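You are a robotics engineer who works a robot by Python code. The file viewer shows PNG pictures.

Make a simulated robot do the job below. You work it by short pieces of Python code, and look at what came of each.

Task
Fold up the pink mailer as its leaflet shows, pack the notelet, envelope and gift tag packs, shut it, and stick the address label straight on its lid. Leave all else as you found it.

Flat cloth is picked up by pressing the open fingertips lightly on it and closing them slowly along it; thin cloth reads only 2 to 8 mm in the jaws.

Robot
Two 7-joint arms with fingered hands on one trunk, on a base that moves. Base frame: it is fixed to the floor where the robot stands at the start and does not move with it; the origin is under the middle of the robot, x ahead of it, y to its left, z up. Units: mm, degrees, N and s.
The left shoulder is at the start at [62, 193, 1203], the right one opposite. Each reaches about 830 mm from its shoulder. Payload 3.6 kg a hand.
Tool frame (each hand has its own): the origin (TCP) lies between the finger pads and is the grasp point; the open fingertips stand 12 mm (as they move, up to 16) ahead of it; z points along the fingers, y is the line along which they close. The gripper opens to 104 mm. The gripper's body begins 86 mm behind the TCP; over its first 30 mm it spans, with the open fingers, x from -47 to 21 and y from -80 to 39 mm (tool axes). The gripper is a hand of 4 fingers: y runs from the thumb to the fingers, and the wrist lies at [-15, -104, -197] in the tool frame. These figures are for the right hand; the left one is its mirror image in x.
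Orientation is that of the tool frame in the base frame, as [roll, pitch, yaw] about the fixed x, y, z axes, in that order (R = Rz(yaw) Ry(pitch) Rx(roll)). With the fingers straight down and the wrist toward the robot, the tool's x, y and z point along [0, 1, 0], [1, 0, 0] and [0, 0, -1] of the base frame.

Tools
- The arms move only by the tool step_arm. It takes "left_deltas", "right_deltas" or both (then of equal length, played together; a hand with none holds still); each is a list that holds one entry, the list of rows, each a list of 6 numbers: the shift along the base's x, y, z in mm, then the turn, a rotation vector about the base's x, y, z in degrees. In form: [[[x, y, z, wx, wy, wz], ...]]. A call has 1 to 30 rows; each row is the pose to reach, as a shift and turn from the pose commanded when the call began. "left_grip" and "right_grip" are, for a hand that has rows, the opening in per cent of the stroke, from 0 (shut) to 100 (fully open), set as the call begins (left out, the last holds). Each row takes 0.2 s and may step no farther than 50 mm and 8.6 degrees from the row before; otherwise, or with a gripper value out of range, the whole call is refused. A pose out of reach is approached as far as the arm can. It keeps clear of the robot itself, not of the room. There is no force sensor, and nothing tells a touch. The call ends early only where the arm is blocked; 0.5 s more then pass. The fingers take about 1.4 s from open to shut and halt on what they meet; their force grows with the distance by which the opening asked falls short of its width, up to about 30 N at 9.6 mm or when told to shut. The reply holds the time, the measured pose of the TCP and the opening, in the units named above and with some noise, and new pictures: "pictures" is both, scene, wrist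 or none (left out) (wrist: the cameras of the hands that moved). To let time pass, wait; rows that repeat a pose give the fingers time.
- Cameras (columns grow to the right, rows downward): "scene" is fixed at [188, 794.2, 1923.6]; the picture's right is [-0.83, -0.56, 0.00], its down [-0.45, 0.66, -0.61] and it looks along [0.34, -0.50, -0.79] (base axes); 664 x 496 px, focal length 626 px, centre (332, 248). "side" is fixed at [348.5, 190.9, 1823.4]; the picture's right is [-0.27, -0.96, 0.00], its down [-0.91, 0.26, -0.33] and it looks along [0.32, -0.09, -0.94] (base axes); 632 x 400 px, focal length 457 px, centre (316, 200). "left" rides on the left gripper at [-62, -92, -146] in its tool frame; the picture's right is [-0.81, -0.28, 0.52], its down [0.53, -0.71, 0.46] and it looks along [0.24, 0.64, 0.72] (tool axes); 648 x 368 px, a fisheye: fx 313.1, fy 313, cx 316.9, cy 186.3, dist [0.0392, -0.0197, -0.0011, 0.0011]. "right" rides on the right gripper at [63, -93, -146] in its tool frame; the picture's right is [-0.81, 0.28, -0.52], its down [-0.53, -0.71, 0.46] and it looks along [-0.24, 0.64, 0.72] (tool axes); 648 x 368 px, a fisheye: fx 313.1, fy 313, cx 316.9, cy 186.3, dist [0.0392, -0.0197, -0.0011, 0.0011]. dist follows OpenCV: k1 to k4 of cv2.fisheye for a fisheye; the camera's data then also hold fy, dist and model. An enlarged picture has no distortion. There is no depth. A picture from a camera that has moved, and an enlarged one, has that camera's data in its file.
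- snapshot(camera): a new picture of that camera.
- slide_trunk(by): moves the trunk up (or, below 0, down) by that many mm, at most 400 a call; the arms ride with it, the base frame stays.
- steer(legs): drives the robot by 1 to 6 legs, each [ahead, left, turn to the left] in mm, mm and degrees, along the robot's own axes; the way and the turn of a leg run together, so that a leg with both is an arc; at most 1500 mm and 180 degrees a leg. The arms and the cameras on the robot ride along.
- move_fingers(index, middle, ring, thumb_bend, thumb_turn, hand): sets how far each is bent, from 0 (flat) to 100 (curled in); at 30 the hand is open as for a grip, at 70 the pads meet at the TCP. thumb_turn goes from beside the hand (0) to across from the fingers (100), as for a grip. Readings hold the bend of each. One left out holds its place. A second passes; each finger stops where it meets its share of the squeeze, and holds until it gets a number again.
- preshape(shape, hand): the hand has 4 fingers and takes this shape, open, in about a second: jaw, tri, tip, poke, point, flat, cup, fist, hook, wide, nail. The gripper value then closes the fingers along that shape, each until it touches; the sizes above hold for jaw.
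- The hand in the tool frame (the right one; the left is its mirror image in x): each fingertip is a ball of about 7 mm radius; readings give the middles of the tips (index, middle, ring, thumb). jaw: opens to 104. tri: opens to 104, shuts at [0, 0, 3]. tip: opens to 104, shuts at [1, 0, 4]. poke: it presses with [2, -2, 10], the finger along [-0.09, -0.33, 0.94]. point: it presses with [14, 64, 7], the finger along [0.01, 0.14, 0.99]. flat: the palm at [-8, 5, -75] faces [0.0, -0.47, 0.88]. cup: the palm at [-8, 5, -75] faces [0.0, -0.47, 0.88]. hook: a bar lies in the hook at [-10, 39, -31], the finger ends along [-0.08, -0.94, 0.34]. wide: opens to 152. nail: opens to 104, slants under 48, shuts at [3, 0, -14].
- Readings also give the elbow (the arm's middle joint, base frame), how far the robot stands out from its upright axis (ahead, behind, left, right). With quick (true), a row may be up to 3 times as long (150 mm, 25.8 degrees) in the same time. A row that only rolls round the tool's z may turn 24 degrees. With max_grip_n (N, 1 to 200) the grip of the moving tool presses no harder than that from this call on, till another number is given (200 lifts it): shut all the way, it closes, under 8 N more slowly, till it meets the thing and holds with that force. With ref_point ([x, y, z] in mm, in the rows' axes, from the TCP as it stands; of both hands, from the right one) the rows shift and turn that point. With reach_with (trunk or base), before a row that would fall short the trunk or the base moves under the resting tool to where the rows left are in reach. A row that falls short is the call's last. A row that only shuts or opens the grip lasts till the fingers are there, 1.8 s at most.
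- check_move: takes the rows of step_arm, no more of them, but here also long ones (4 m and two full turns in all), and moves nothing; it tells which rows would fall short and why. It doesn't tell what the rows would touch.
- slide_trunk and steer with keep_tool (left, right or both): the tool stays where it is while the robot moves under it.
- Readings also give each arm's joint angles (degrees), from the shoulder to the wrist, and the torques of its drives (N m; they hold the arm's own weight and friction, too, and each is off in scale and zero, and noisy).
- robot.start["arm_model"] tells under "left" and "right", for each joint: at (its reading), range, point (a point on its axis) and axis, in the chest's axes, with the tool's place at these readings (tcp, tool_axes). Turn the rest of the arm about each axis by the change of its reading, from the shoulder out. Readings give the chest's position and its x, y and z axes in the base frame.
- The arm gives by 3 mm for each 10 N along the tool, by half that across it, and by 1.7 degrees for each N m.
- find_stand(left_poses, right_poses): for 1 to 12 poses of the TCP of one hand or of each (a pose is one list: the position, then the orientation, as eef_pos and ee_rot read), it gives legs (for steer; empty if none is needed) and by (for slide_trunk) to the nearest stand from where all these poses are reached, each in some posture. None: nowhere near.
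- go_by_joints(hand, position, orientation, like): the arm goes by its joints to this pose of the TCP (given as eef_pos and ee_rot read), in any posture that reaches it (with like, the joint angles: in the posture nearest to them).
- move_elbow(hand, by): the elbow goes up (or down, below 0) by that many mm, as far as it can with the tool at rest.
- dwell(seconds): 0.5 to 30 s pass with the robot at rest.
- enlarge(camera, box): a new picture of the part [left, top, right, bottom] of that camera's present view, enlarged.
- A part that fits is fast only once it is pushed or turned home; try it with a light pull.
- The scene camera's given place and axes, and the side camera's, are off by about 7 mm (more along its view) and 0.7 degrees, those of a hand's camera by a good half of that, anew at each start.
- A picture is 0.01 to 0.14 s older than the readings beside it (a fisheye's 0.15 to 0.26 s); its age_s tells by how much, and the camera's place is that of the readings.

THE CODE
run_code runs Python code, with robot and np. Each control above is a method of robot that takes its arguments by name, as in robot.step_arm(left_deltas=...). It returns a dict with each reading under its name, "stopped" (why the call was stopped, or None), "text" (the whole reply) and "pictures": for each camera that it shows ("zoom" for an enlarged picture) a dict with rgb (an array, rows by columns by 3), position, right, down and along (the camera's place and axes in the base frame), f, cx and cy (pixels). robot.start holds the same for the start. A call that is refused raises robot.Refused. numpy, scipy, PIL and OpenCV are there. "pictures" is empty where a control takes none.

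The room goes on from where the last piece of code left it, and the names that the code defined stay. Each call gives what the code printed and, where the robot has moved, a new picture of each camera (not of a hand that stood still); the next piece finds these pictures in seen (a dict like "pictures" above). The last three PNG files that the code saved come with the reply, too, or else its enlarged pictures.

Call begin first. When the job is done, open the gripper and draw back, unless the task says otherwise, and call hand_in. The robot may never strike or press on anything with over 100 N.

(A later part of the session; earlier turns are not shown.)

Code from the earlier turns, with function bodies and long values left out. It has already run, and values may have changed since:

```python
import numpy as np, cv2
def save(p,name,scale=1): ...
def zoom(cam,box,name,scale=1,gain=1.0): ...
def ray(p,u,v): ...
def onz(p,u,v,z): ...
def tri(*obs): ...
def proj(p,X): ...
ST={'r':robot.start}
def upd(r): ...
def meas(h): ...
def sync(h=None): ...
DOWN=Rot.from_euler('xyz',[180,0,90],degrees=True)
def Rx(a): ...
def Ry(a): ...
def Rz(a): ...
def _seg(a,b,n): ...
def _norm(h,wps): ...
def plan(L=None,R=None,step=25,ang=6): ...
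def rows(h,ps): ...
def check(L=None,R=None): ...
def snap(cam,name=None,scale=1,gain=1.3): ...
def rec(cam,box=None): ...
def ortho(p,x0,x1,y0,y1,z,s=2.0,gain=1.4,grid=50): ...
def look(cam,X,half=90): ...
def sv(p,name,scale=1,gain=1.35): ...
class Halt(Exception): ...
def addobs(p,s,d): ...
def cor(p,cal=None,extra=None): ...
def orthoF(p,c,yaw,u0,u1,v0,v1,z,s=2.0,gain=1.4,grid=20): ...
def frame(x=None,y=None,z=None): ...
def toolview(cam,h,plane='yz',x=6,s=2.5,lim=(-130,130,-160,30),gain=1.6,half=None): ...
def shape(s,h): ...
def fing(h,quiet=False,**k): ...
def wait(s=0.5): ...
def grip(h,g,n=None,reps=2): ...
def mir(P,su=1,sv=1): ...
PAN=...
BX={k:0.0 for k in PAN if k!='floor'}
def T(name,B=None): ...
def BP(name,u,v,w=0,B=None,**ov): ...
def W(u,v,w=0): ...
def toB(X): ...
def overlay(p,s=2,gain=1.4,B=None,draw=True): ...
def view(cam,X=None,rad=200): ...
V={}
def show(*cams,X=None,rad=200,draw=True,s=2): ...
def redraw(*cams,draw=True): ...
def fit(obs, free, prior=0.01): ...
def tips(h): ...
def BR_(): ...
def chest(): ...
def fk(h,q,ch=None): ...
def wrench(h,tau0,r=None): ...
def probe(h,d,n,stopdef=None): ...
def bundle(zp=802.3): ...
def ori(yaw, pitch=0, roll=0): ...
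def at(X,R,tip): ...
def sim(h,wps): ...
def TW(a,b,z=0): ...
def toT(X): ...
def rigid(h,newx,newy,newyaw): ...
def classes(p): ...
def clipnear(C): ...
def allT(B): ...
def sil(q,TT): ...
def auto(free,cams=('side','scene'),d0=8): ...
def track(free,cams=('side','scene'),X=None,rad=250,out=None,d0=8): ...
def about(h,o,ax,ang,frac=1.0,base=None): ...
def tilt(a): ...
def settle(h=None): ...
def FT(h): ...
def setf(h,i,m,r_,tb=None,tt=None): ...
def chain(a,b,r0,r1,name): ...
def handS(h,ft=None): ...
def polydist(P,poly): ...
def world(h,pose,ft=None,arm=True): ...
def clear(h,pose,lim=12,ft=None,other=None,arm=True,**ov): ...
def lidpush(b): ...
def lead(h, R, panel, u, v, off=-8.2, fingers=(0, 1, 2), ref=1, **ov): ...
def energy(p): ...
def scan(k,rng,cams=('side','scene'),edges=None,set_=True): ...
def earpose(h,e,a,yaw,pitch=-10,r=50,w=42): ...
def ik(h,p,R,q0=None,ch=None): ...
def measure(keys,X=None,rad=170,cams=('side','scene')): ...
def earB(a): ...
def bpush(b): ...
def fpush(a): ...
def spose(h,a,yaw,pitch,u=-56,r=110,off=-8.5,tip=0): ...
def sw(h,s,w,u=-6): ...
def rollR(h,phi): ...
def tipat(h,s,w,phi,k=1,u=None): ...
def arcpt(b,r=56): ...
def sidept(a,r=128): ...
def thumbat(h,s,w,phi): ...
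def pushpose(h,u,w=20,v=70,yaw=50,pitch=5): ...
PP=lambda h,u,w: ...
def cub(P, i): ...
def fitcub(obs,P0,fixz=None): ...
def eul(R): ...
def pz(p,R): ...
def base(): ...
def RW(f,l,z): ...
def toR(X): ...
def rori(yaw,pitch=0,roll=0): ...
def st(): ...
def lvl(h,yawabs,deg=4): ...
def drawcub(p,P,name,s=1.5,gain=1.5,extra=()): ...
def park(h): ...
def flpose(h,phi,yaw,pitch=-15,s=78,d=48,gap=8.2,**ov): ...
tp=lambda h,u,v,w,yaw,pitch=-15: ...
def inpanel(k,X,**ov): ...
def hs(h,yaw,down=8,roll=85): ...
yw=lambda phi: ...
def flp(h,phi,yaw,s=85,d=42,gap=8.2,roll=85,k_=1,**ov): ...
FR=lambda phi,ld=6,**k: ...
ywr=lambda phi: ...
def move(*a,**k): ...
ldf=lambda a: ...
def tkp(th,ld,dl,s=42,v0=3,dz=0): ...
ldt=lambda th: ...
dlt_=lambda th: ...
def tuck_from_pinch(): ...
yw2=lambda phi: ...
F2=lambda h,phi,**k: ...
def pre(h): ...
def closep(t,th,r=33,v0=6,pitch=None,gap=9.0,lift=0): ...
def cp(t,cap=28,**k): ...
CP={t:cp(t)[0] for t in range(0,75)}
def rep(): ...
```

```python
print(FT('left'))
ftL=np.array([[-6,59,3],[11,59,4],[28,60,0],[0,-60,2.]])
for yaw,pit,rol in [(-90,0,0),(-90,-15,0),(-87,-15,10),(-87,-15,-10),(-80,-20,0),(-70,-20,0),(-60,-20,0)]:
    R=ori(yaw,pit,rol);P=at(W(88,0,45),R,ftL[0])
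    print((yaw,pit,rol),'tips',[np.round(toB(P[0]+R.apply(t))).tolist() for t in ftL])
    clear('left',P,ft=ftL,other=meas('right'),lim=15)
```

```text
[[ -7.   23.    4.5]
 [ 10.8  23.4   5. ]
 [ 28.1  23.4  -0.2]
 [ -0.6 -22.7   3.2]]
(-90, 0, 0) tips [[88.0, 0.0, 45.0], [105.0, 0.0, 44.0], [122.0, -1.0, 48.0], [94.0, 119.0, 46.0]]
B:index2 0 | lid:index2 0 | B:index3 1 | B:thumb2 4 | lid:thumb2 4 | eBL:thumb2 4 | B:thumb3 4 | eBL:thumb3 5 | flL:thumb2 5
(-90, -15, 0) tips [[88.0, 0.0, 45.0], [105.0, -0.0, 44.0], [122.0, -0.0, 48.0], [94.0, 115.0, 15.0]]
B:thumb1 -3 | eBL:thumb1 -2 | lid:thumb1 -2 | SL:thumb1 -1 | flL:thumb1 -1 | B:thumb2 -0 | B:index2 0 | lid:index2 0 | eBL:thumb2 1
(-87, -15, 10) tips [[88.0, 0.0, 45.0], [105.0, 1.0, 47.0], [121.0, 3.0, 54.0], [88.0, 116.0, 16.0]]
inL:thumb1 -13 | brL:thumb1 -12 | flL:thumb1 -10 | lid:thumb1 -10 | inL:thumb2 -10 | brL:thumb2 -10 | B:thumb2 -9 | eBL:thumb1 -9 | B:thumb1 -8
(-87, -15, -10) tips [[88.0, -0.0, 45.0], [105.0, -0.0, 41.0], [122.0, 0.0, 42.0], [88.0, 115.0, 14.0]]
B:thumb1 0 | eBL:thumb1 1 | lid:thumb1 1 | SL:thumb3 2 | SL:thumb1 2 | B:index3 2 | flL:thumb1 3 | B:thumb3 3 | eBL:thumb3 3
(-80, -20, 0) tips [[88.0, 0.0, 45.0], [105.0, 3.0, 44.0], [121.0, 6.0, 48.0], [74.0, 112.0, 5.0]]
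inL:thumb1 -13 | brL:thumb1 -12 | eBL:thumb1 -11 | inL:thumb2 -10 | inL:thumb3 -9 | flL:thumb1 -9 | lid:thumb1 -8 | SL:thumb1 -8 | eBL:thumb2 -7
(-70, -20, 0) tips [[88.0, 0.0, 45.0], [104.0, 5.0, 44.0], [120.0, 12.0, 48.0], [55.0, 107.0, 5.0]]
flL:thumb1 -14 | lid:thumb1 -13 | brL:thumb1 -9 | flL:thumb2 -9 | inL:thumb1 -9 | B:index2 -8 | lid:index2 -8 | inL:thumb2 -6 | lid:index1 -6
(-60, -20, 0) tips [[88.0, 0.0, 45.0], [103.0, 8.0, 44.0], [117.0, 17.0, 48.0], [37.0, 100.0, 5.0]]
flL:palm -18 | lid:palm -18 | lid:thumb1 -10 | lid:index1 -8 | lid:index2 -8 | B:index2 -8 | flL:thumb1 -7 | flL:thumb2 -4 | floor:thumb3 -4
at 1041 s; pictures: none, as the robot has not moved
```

```python
ftL=np.array([[-6.5,47.6,4],[10.8,48,4.4],[27.8,48,2],[0,-49,2.5]])
Rb=ori(-86.3,0,-10)
def bs(du=0,dv=0,dw=0): return at(W(86.5+du,-12+dv,45+dw),Rb,ftL[0])
P=bs();print([np.round(toB(P[0]+Rb.apply(t)),1).tolist() for t in ftL])
clear('left',P,ft=ftL,other=meas('right'),lim=15)
cur=meas('left')
w1=(W(40,230,130),ori(-35,-20));w2=(W(125,190,110),ori(-75,0,-8));w3=bs(25,100,30);w4=bs(15,0,0)
wps=[w1,w2,w3,w4]
for w_ in wps: clear('left',w_,ft=ftL,other=meas('right'),lim=25)
sim('left',[cur]+wps+[P]);check(L=wps+[P]);print(ST['r']['left_joints'] if 'left_joints' in ST['r'] else ST['r'].keys())
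```

```text
[[86.5, -12.0, 45.0], [103.5, -11.3, 41.6], [120.6, -10.2, 41.0], [86.9, 84.8, 45.3]]
B:thumb3 1 | B:index3 1 | B:thumb2 1 | lid:thumb2 1 | lid:thumb3 2 | B:index2 2 | lid:index2 4 | lid:index3 8 | B:index1 10
free
free
B:index3 25 | lid:index3 25
IK 4 B:thumb3 16 | B:index3 16 | B:thumb2 16 | lid:thumb2 16 | lid:thumb3 16 | B:index2 18 | lid:index2 18 | lid:index3 20 | B:index1 23
[  9.  13. -15. 130. -10. -40.  18.] 0.0 elbow [ 52.9 477.  909.6] wrist [325.4 419.4 988.6]
[ 38.  33. -13. 118.  45. -62.  -5.] 0.0 elbow [182.8 602.4 962.2] wrist [ 435.6  526.2 1081.1]
[ 81.  12. -22.  50.  62. -91. -58.] 0.0 elbow [ 377.4  519.1 1066.4] wrist [ 664.2  528.5 1104.7]
[ 88.   3. -25.  29.  62. -89. -72.] 0.0 elbow [ 404.1  469.5 1096.4] wrist [ 692.4  474.  1070.9]
[ 92. -10. -27.  11.  60. -76. -75.] 4.2 elbow [ 415.7  398.7 1123.7] wrist [ 692.4  373.9 1042.2]
[ 86.  -5. -38.  29.  68. -79. -65.] 0.0 elbow [ 402.8  422.5 1085.4] wrist [ 684.3  371.2 1040.9]
left hand would fall short: row 4 (row 4: the arm is stretched; short by 32.0 mm and 0.0 degrees; another posture of the arm reaches the last pose; with reach_with the robot looks for a place from which the rows are in reach)
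left fingertips at the last pose, as now bent (base frame): [[659.0, 234.0, 847.0], [675.0, 238.0, 844.0], [692.0, 242.0, 845.0], [654.0, 280.0, 847.0]]
dict_keys(['stopped', 'text', 'time_s', 'left_eef_pos', 'left_ee_rot', 'left_width', 'left_shape', 'left_bend', 'left_fingertips', 'left_joint angles', 'left_joint torques', 'left_elbow', 'right_eef_pos', 'right_ee_rot', 'right_width', 'right_shape', 'right_bend', 'right_fingertips', 'right_joint angles', 'right_joint torques', 'right_elbow', 'trunk travel left (down, up)', 'robot x, y, heading', 'stands out', 'chest position', 'chest axes', 'pictures'])
at 1041 s; pictures: scene, side
```

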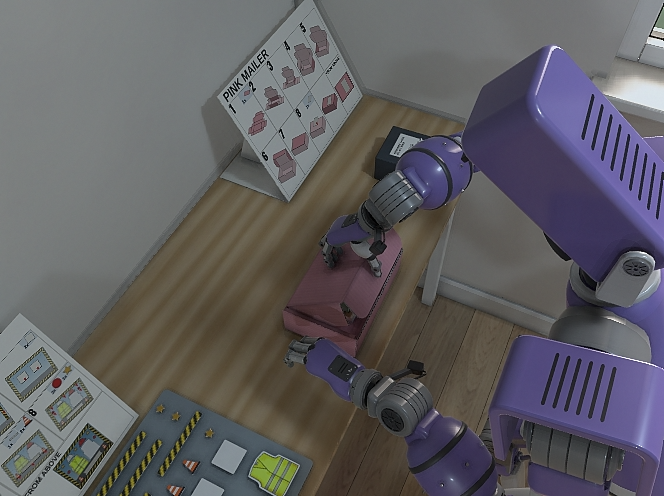

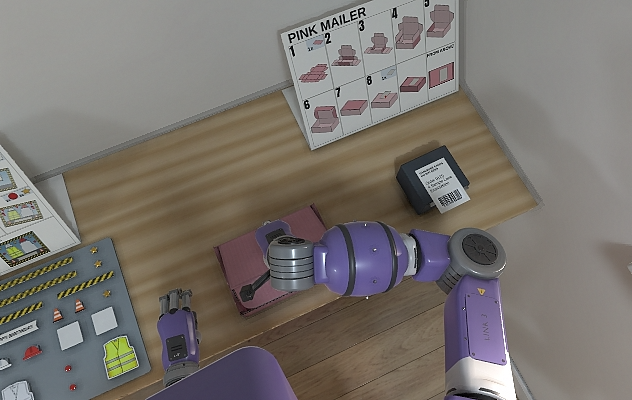

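```python
r0=meas('right')
r=upd(robot.steer(legs=[[40,0,0]],keep_tool='right'));print(r['stopped']);sync();st()
print(meas('right')[0]-r0[0],np.degrees((meas('right')[1]*r0[1].inv()).as_rotvec()))
track(['lid','tuck'],X=W(-20,0,100),rad=170,d0=4,out=('scene',));rep()
P=bs();w3=bs(25,100,30);w4=bs(12,0,0);wps=[w1,w2,w3,w4]
for w_ in wps+[P]: clear('left',w_,ft=ftL,other=meas('right'),lim=15)
sim('left',[meas('left')]+wps+[P]);check(L=wps+[P]);
```

```text
None
base T [157. 210.] [124.7, 230.3, 8.3] chest [  42.    1. 1220.] pitch 24.2 out [505.0, 260.0, 315.0, 444.0] travel [-442.0, 94.0] 
   left tcp T [619. 322. 891.] elbow T [162. 466. 912.]
   right tcp T [581. 125. 934.] elbow T [ 440. -162. 1087.]
[-1.5  0.5 -1.6] [-0.   0.1  0. ]
auto {'x': 577.6, 'y': 206.9, 'yaw': 9.1, 'lid': 54.8, 'tuck': 80.9} 1532 T [601.7 120. ]
idx [219.7  12.   -5.5] [ 24.4  12.  119.5]
mid [219.3  -4.4  -6.8] [ 25.5  -4.4 120.3]
ring [225.2 -22.2  -6.5] [ 20.6 -22.2 123.6]
thumb [334.6   6.4  -6.9] [-72.4   6.4 140.2]
tuck tip [-87.5  -0.  116.3] crease [-40.1  -0.  161.6] hinge [78.5 -0.  71.5] Ftop [-78.5   0.   71.5]
{'right_width': 81.7, 'right_bend': [39.0, 40.0, 43.0, 38.0, 98.0], 'right_fingertips': [[6.4, 46.7, 4.5], [-10.0, 47.6, 3.5], [-27.8, 42.2, 1.2], [0.7, -52.3, 2.8]]}
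free
free
free
B:thumb3 12 | B:thumb2 12 | lid:thumb2 12 | lid:thumb3 13 | B:index3 13 | B:index2 14
B:thumb3 0 | B:thumb2 0 | lid:thumb2 0 | B:index3 1 | lid:thumb3 1 | B:index2 2 | lid:index2 4 | lid:index3 8 | B:index1 10
[  9.  13. -15. 130. -10. -40.  18.] 0.0 elbow [ 92.2 483.8 909.2] wrist [364.7 426.4 988.5]
[ 31.  38. -12. 126.  44. -60.   1.] 0.0 elbow [188.  625.4 968.3] wrist [ 435.6  526.2 1081.1]
[ 73.  18. -24.  69.  67. -93. -48.] 0.0 elbow [ 384.5  549.3 1032.9] wrist [ 664.2  528.5 1104.7]
[ 76.  10. -29.  56.  67. -93. -59.] 0.0 elbow [ 407.7  506.7 1041. ] wrist [ 693.6  472.3 1070.9]
[ 76.  -1. -34.  49.  62. -84. -56.] 0.0 elbow [ 416.9  446.1 1038.4] wrist [ 696.7  371.5 1040.9]
[ 73.   0. -34.  55.  61. -85. -53.] 0.0 elbow [ 407.7  452.2 1025.9] wrist [ 684.8  369.6 1040.9]
every row is in reach
left fingertips at the last pose, as now bent (base frame): [[660.0, 232.0, 847.0], [676.0, 236.0, 844.0], [693.0, 240.0, 845.0], [655.0, 278.0, 847.0]]
at 1043 s; pictures: scene, left, side, a.png
```

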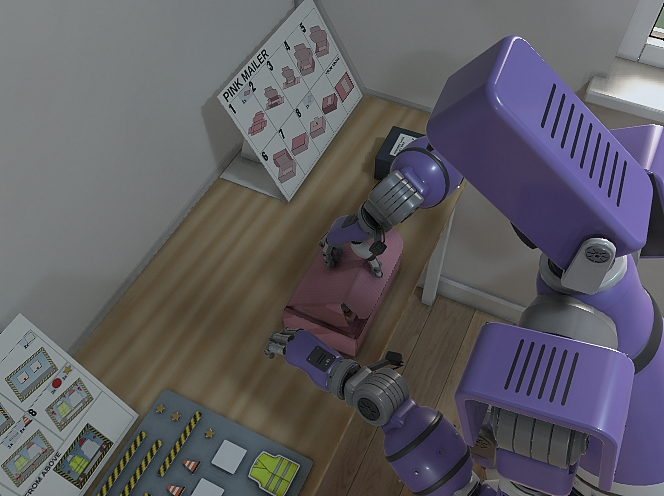

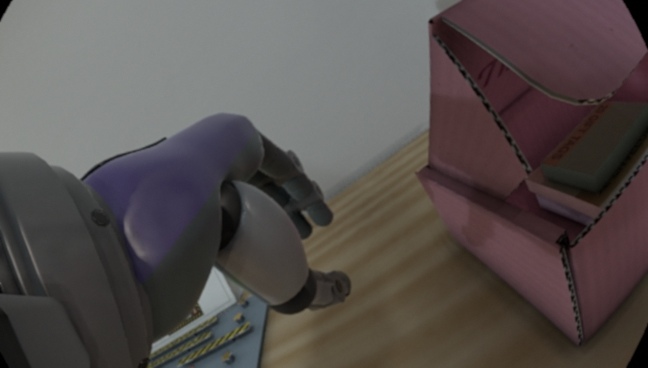

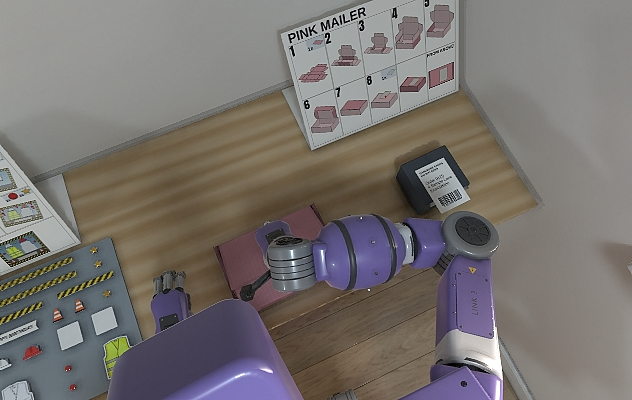

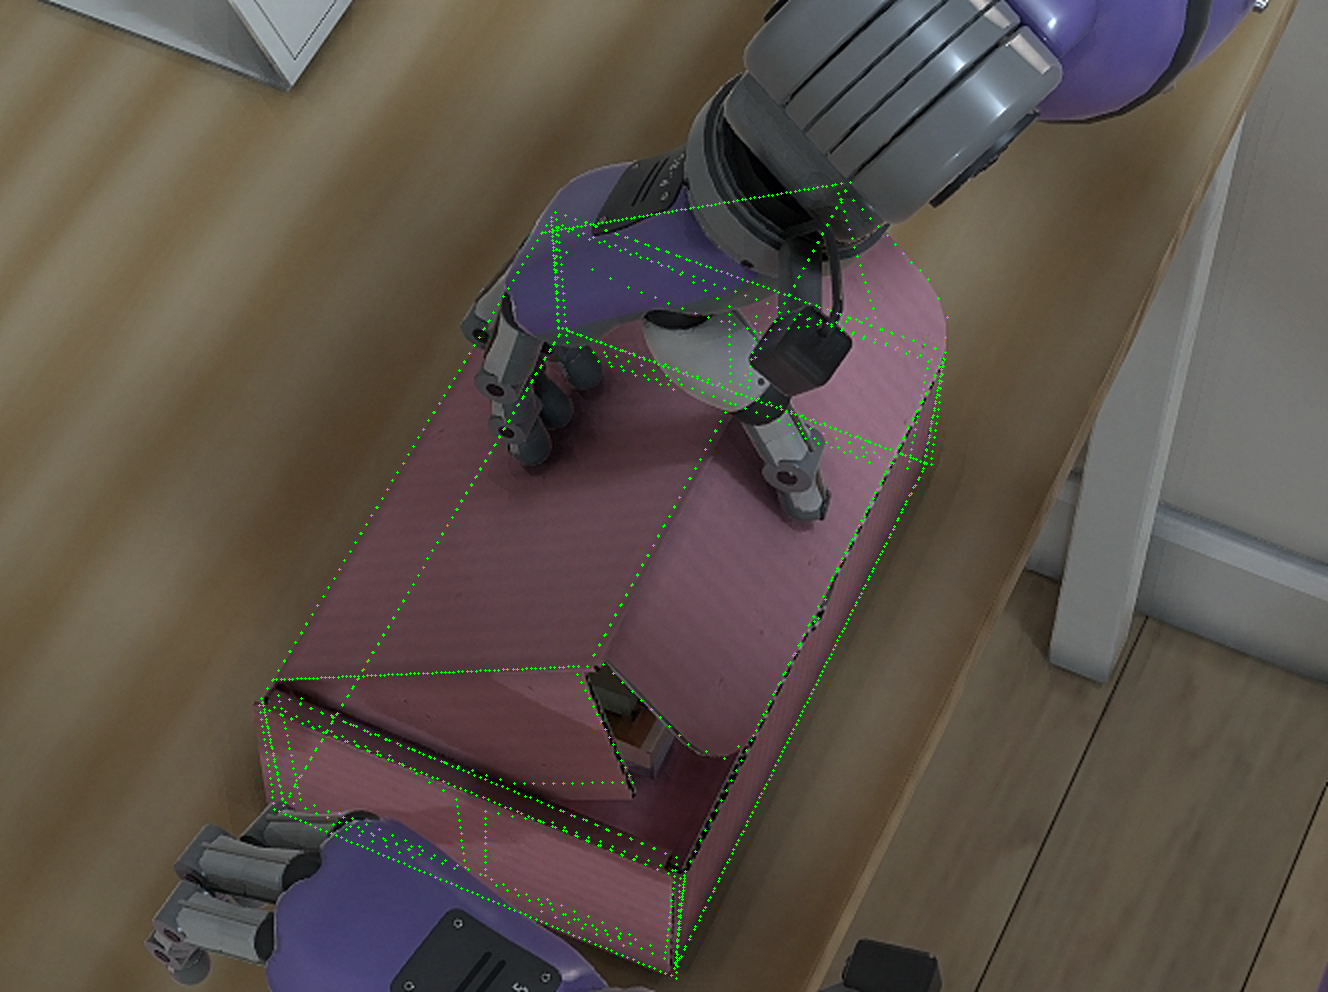

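```python
move(L=[w1],lg=78)
move(L=[w2,w3])
move(L=[w4],step=15)
settle('left');print(FT('left'),[toB(t) for t in tips('left')])
track(['lid','tuck'],X=W(20,0,80),rad=170,d0=3)
V['left']=view('left',W(70,30,60),110);save(overlay(V['left'],1.5),'c.png');st()
```

```text
left [579.4 439.  931.2] err [ 0.8 -2.4 -0.3] rot err [ 0.1 -0.2  0. ] w 81.9
left [669.7 356.3 880.8] err [-0.  -3.1  1.5] rot err [ 0.1 -0.2 -0. ] w 82.0
left [671.5 257.3 848.6] err [-1.3 -1.4 -0.7] rot err [ 0.1 -0.2 -0. ] w 82.0
left [39.0, 38.0, 39.0, 38.0, 99.0] [[-6.6, 46.4, 3.3], [11.0, 47.1, 4.9], [28.6, 48.4, 0.1], [-0.1, -48.9, 3.0]]
[[ -6.6  46.4   3.3]
 [ 11.   47.1   4.9]
 [ 28.6  48.4   0.1]
 [ -0.1 -48.9   3. ]] [array([ 97.2, -11.7,  44.8]), array([114.2, -11.1,  40.2]), array([132.5, -11.1,  42. ]), array([96.7, 83.9, 44.1])]
auto {'x': 577.9, 'y': 207.2, 'yaw': 9.1, 'lid': 54.2, 'tuck': 81.8} 2955 T [602.  120.2]
base T [157. 210.] [124.2, 230.2, 8.3] chest [  41.    1. 1220.] pitch 24.1 out [637.0, 260.0, 266.0, 443.0] travel [-442.0, 94.0] 
   left tcp T [702. 156. 848.] elbow T [ 488.  398. 1053.]
   right tcp T [581. 125. 935.] elbow T [ 438. -165. 1088.]
at 1050 s; pictures: scene, left, side, a.png, b.png, c.png
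```

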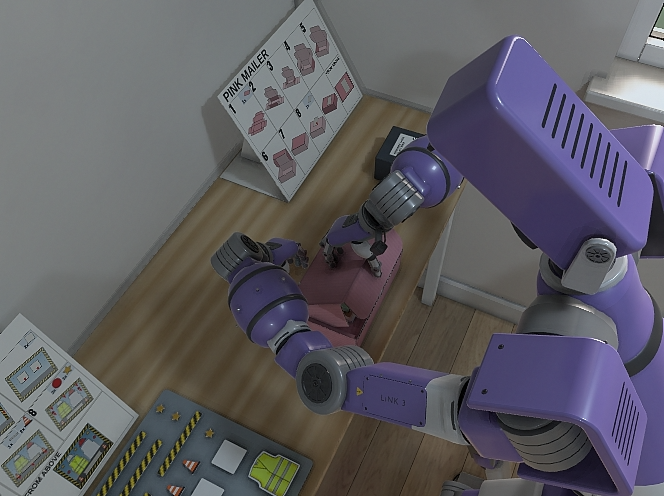

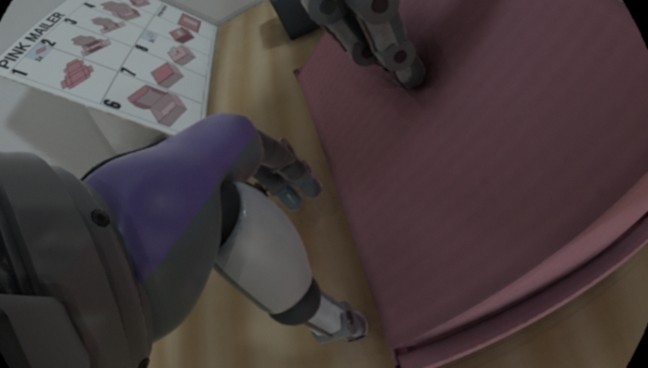

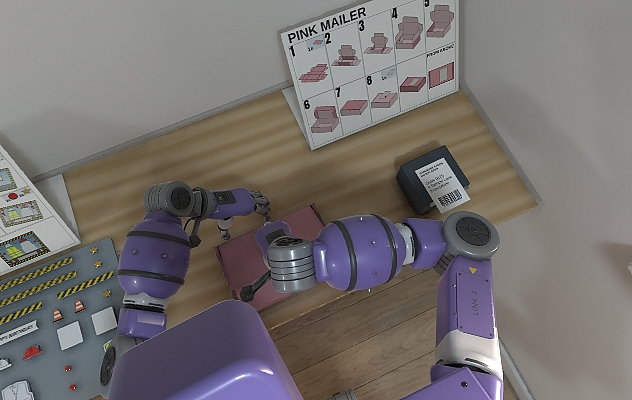

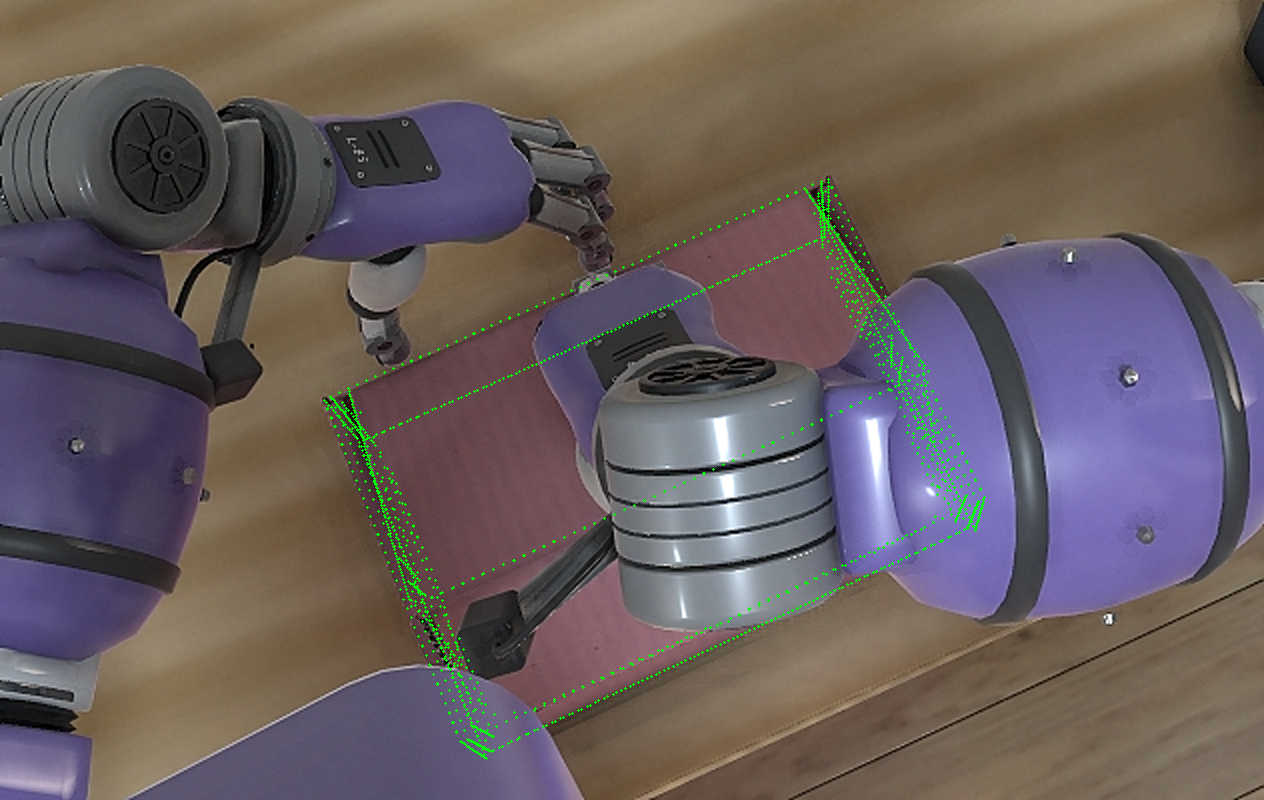

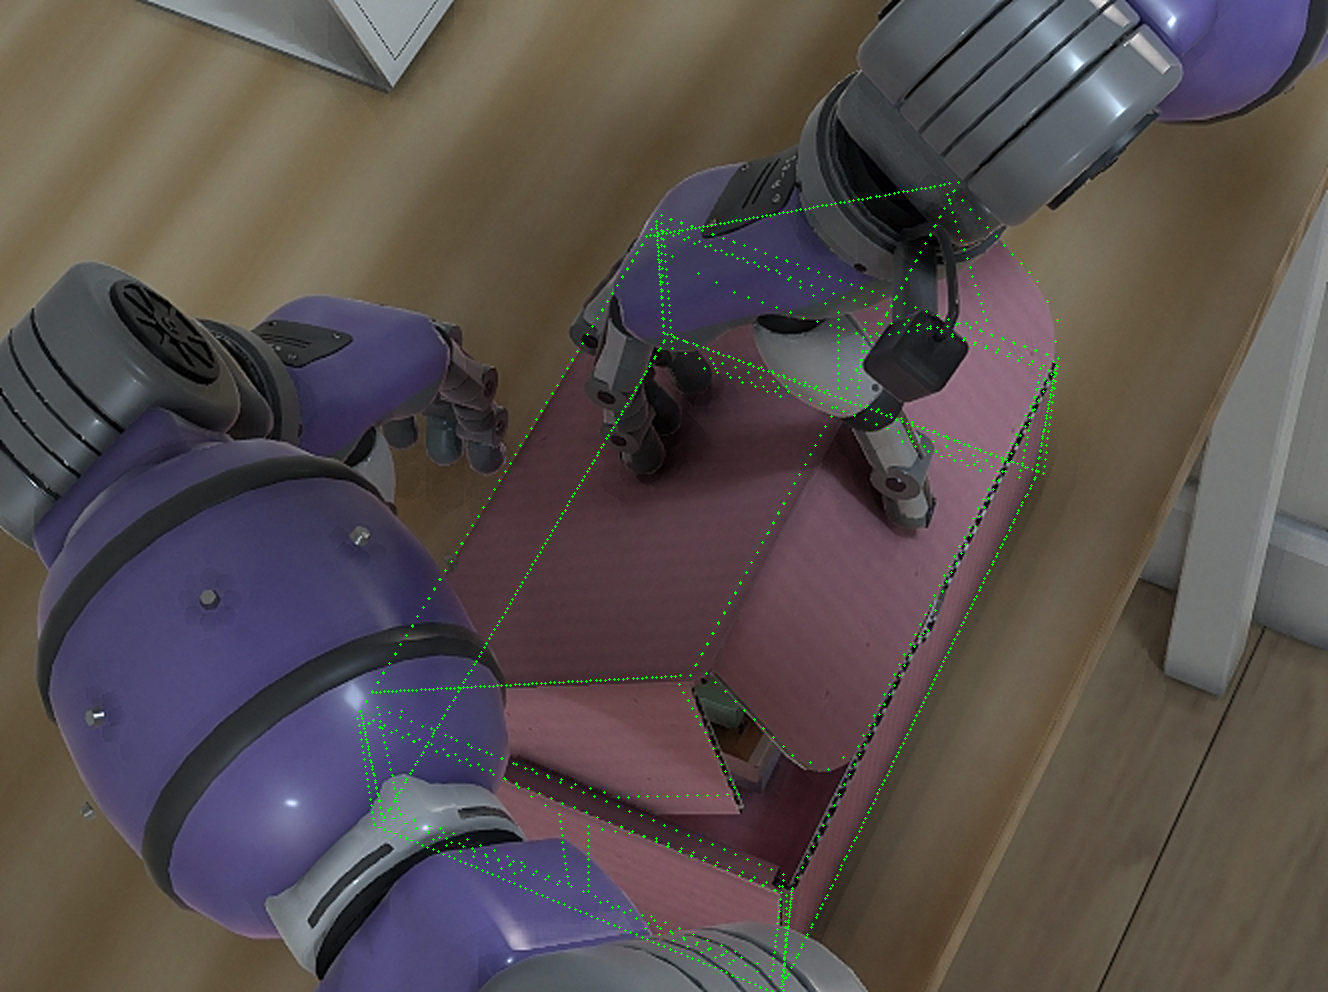

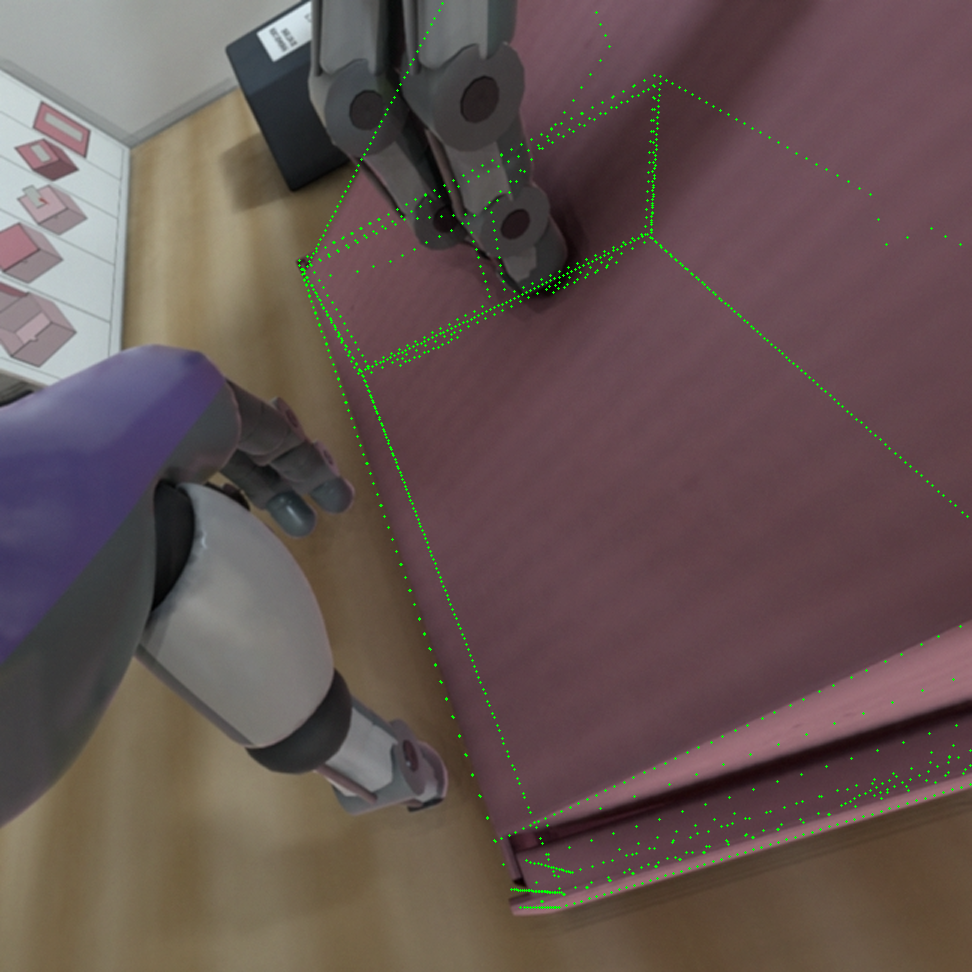

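```python
move(L=[bs(1.0)],step=5);wait(0.5);print([toB(t) for t in tips('left')])
BXc=dict(BX)
def cq(t,th,r=37,gap=6.5,lift=-2.5,cap=28):
    old=dict(BX);BX.update(BXc)
    try:
        p=closep(t,th,r=r,v0=6,gap=gap,lift=lift)[1]
        out=closep(t,th,r=r,v0=6,gap=gap,pitch=min(p,cap))[0]
    finally: BX.update(old)
    return out,p
print('now',toB(meas('right')[0]),np.degrees((BR_().inv()*meas('right')[1]*DOWN.inv()).as_rotvec()))
for t,th in [(52.2,82),(52.2,90),(52.2,98),(52.2,104),(58,104),(64,104),(68,103),(72,102)]:
    P,p=cq(t,th);print(t,th,toB(P[0]),round(p,1));clear('right',P,other=meas('left'),lim=8,lid=t+2,tuck=th)
```

```text
left [661.4 256.7 849.1] err [-0.8 -0.5 -0.2] rot err [ 0.1 -0.2  0.1] w 82.0
[array([ 86.5, -11.1,  45.6]), array([103.5, -10.5,  41. ]), array([121.7, -10.5,  42.8]), array([86. , 84.4, 44.9])]
now [-20.8   5.2 133.4] [ 0.  11.2 -0.2]
52.2 82 [-20.4   5.7 134.7] 11.1
tuck:thumb3 -2 | lid:index3 -2 | lid:ring3 -1 | lid:middle3 -1
52.2 90 [-17.    5.7 131.3] 10.3
tuck:thumb3 -2 | lid:index3 -2 | lid:ring3 -1 | lid:middle3 -1 | tuck:thumb2 7
52.2 98 [-13.2   5.7 128. ] 9.9
tuck:thumb3 -2 | lid:index3 -2 | lid:ring3 -1 | lid:middle3 -1 | tuck:thumb2 5 | lid:thumb2 7
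52.2 104 [-10.    5.7 125.6] 10.0
tuck:thumb3 -2 | lid:index3 -2 | lid:ring3 -1 | lid:middle3 -1 | tuck:thumb2 3 | lid:thumb2 3
58 104 [-15.1   5.7 116.4] 4.2
tuck:thumb3 -2 | lid:index3 -2 | lid:ring3 -1 | lid:middle3 -1 | tuck:thumb2 3 | lid:thumb2 3
64 104 [-19.3   5.7 106.4] -1.8
tuck:thumb3 -2 | lid:index3 -2 | lid:ring3 -1 | lid:middle3 -1 | tuck:thumb2 3 | lid:thumb2 3
68 103 [-22.1   5.7  99.7] -5.9
tuck:thumb3 -2 | lid:index3 -2 | lid:ring3 -1 | lid:middle3 -1 | tuck:thumb2 3 | lid:thumb2 4
72 102 [-24.4   5.7  92.8] -9.9
tuck:thumb3 -2 | lid:index3 -2 | lid:ring3 -1 | lid:middle3 -1 | F:thumb3 3 | tuck:thumb2 4 | lid:thumb2 5
at 1052 s; pictures: scene, left, side
```

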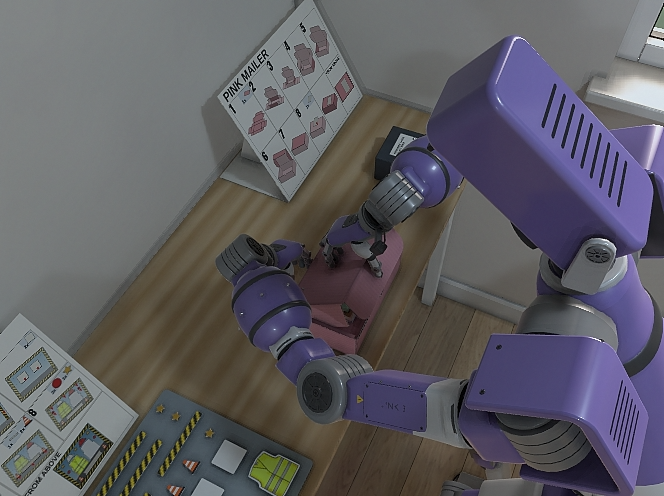

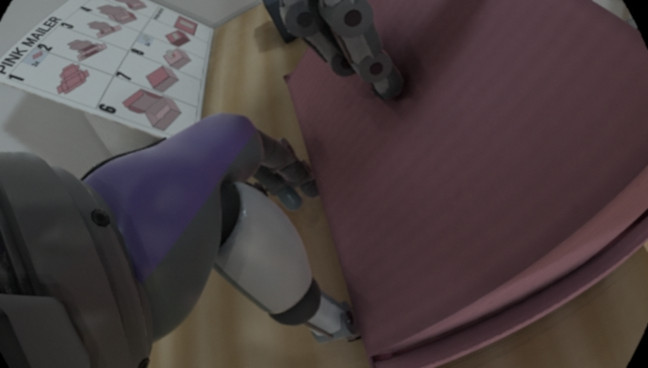

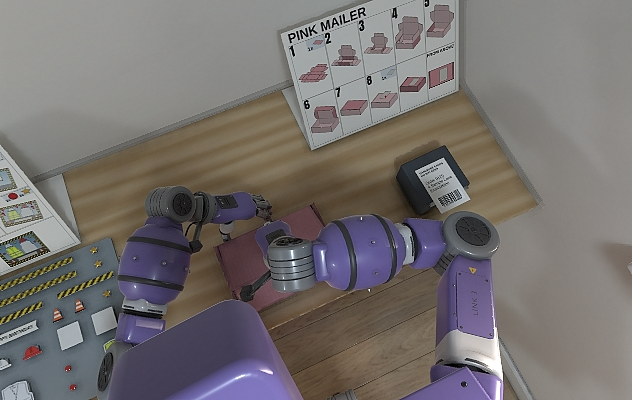

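```python
move(R=[cq(52.2,th)[0] for th in (86,90,94,98)],step=2.5,ang=2)
wait(0.8)
track(['lid','tuck'],X=W(-20,0,90),rad=150,d0=4);rep();print([toB(t) for t in tips('left')])
V['right']=view('right',W(-70,20,90),110);save(overlay(V['right'],1.5),'c.png')
```

```text
right [562.1 210.  930.2] err [-1.8 -0.7  0.7] rot err [-0.   0.1 -0. ] w 81.8
auto {'x': 580.4, 'y': 207.9, 'yaw': 9.8, 'lid': 54.7, 'tuck': 93.0} 3299 T [604.6 120.5]
idx [214.6  11.2  -5.1] [ 28.3  11.2 116.2]
mid [214.2  -6.1  -5.3] [ 28.7  -6.1 116.1]
ring [215.8 -22.9  -7.3] [ 28.7 -22.9 118.7]
thumb [334.    5.9  -6.2] [-66.2   5.9 134.3]
tuck tip [-76.9   0.  107.7] crease [-40.    0.  161.8] hinge [78.5  0.  71.5] Ftop [-78.5   0.   71.5]
{'right_width': 79.8, 'right_bend': [39.0, 39.0, 39.0, 40.0, 99.0], 'right_fingertips': [[6.3, 47.3, 3.9], [-11.0, 48.0, 3.9], [-27.8, 47.7, 1.3], [-0.3, -48.8, 2.3]]}
[array([ 83.9, -14. ,  45.1]), array([100.9, -12.1,  41.1]), array([119.1, -12.3,  42.8]), array([85.5, 83.5, 44.5])]
at 1054 s; pictures: scene, right, side, a.png, b.png, c.png
```

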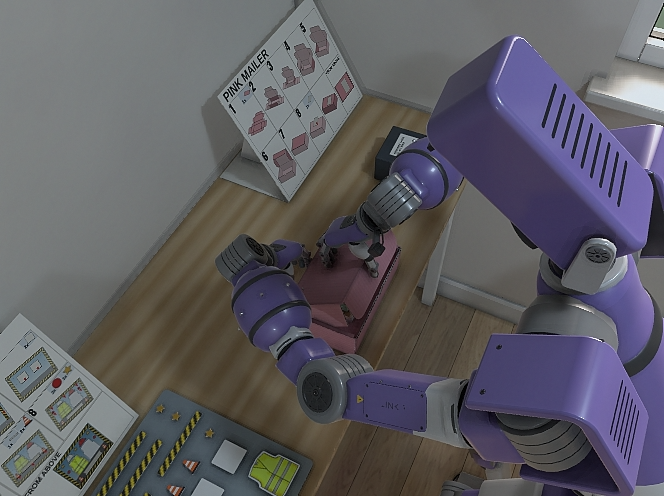

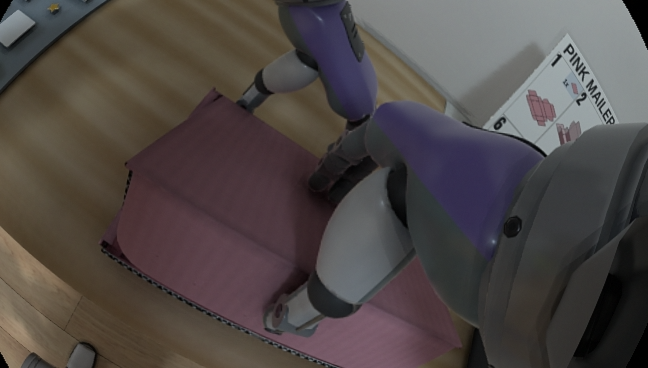

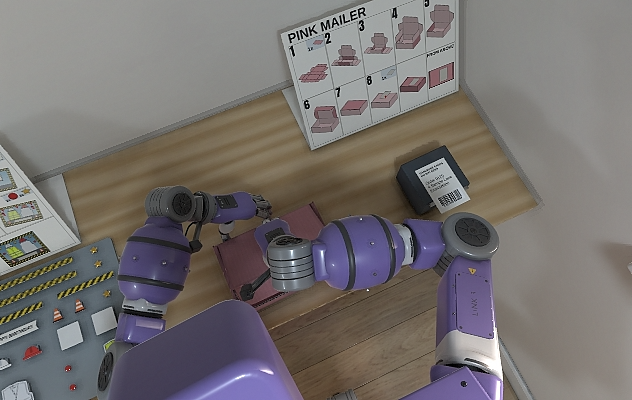

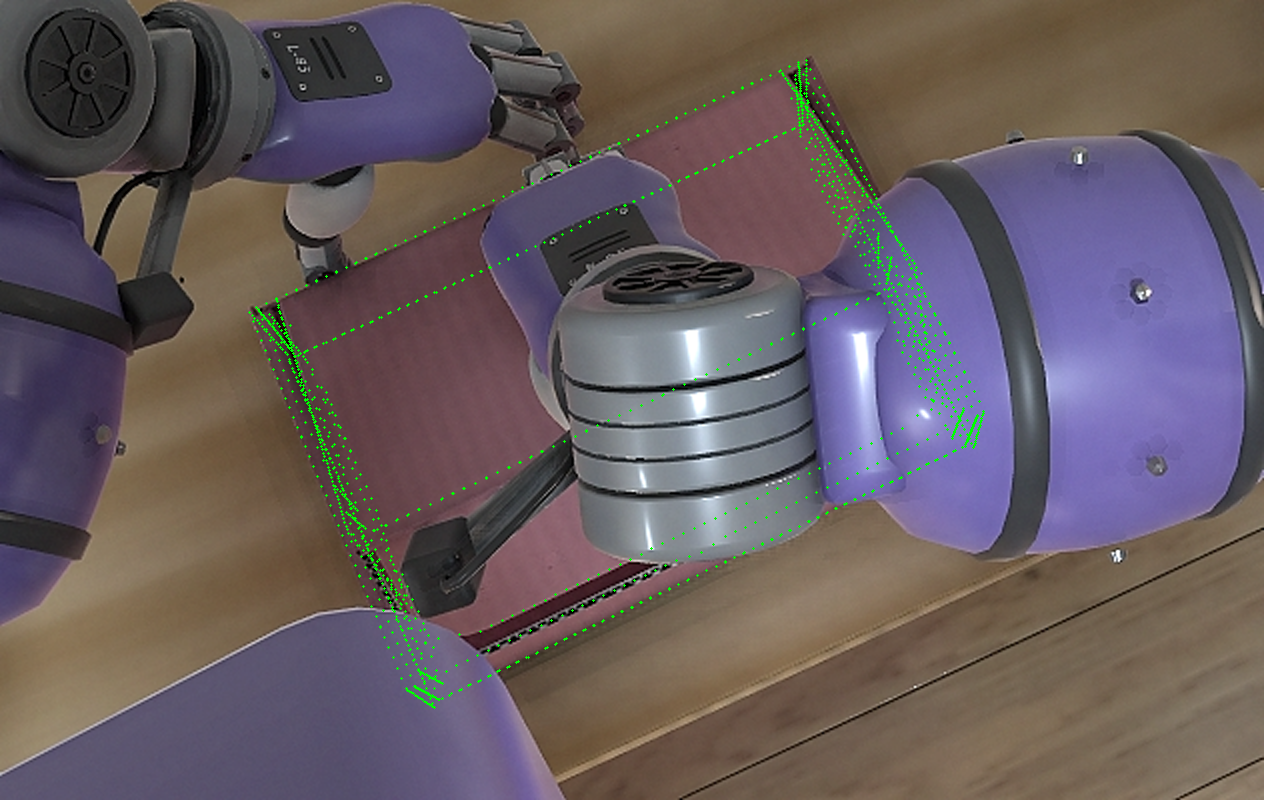

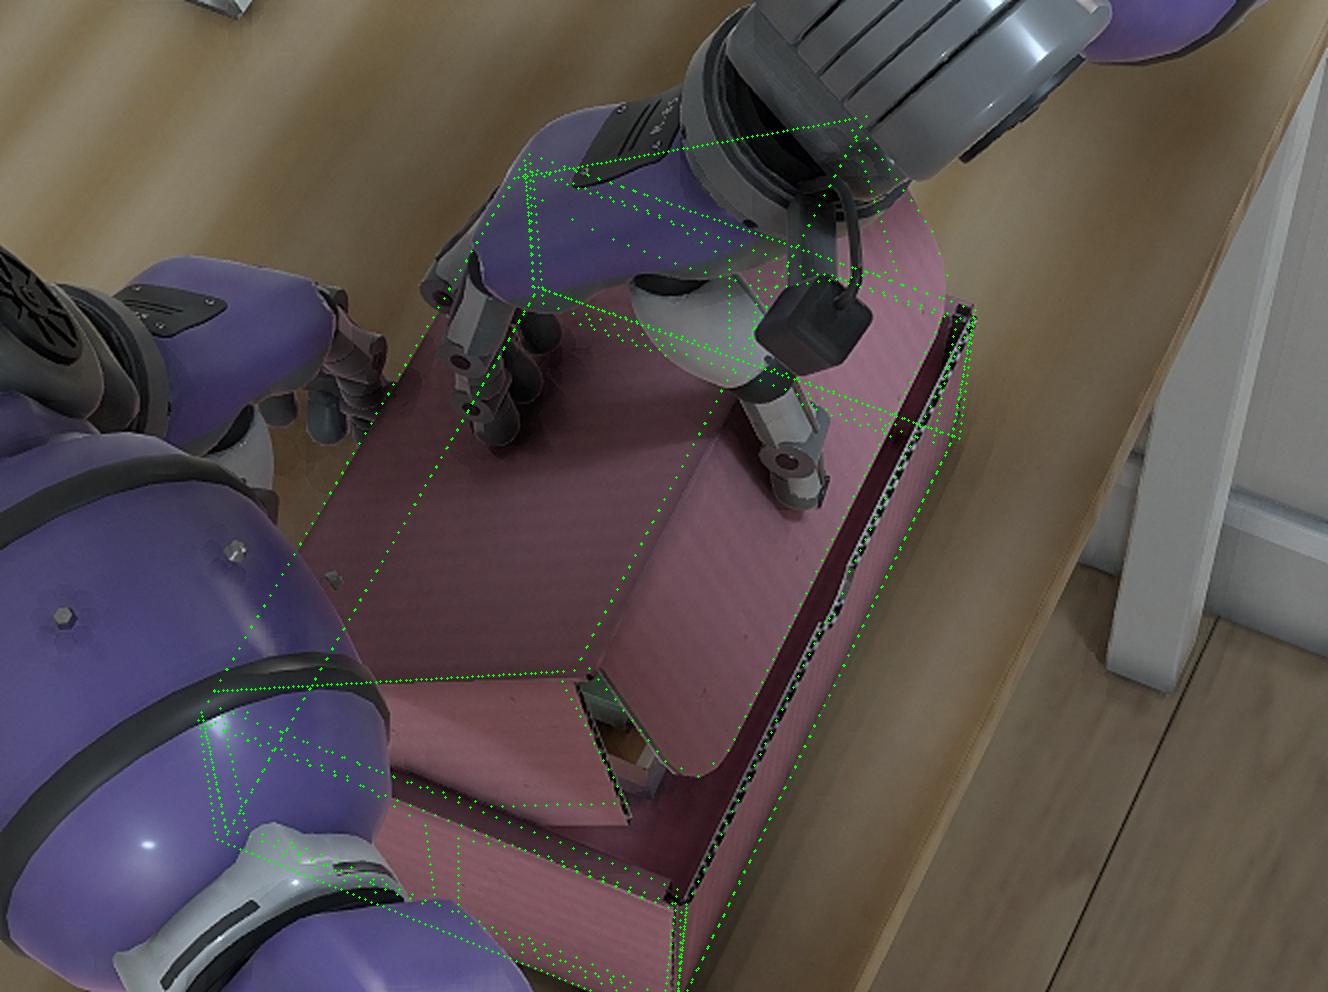

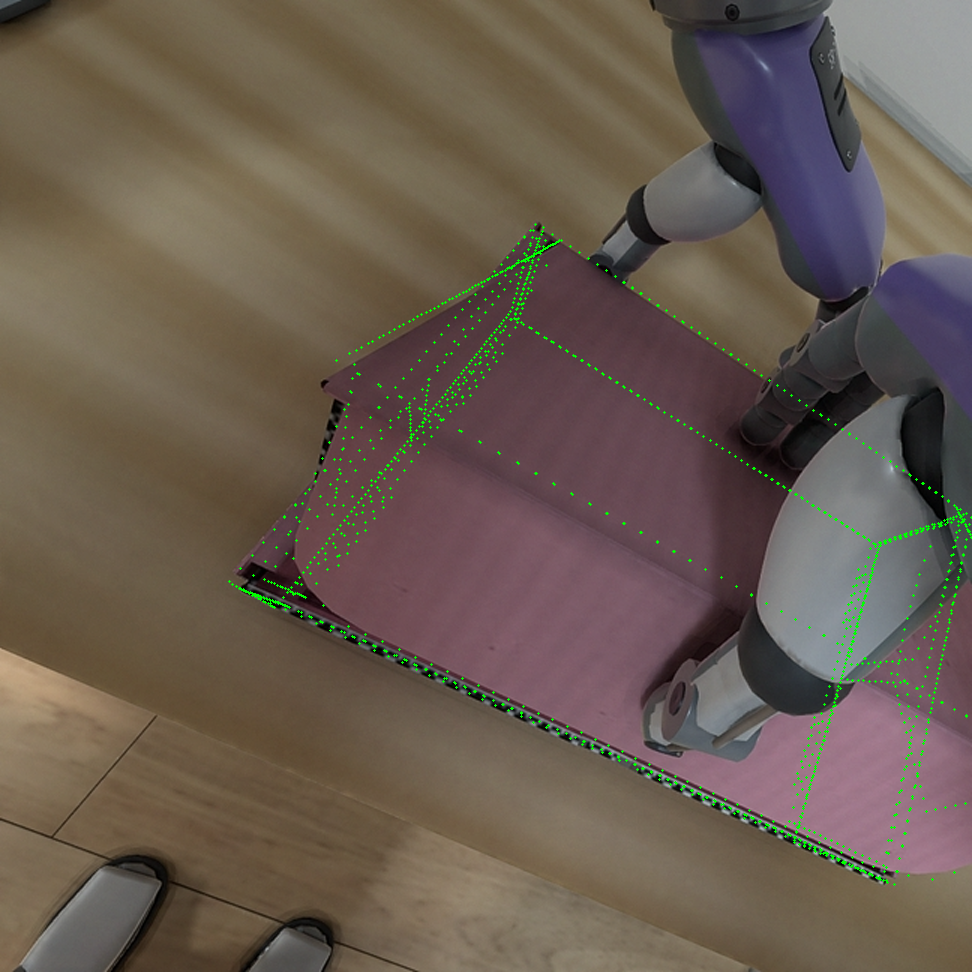

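```python
X,e=tri((cor(V['right']),323/1.5,383/1.5),(cor(V['scene']),586/2,679/2));print(toB(X),e)
d=toB(X)-np.array([78.5,0,71.5]);print('lid abs',np.degrees(np.arctan2(-d[0],d[2])),np.hypot(d[0],d[2]))
for c,n in zip(('scene','side','right'),'abc'):
    V[c]=view(c,W(-65,70,95),75);sv(V[c],n+'.png',2 if c!='right' else 1.5,1.5)
```

```text
[-43.7 106.8 159.5] [0.3924597443259607, 0.39245974432596525]
lid abs 54.24257467264714 150.54654251600036
at 1054 s; pictures: a.png, b.png, c.png
```

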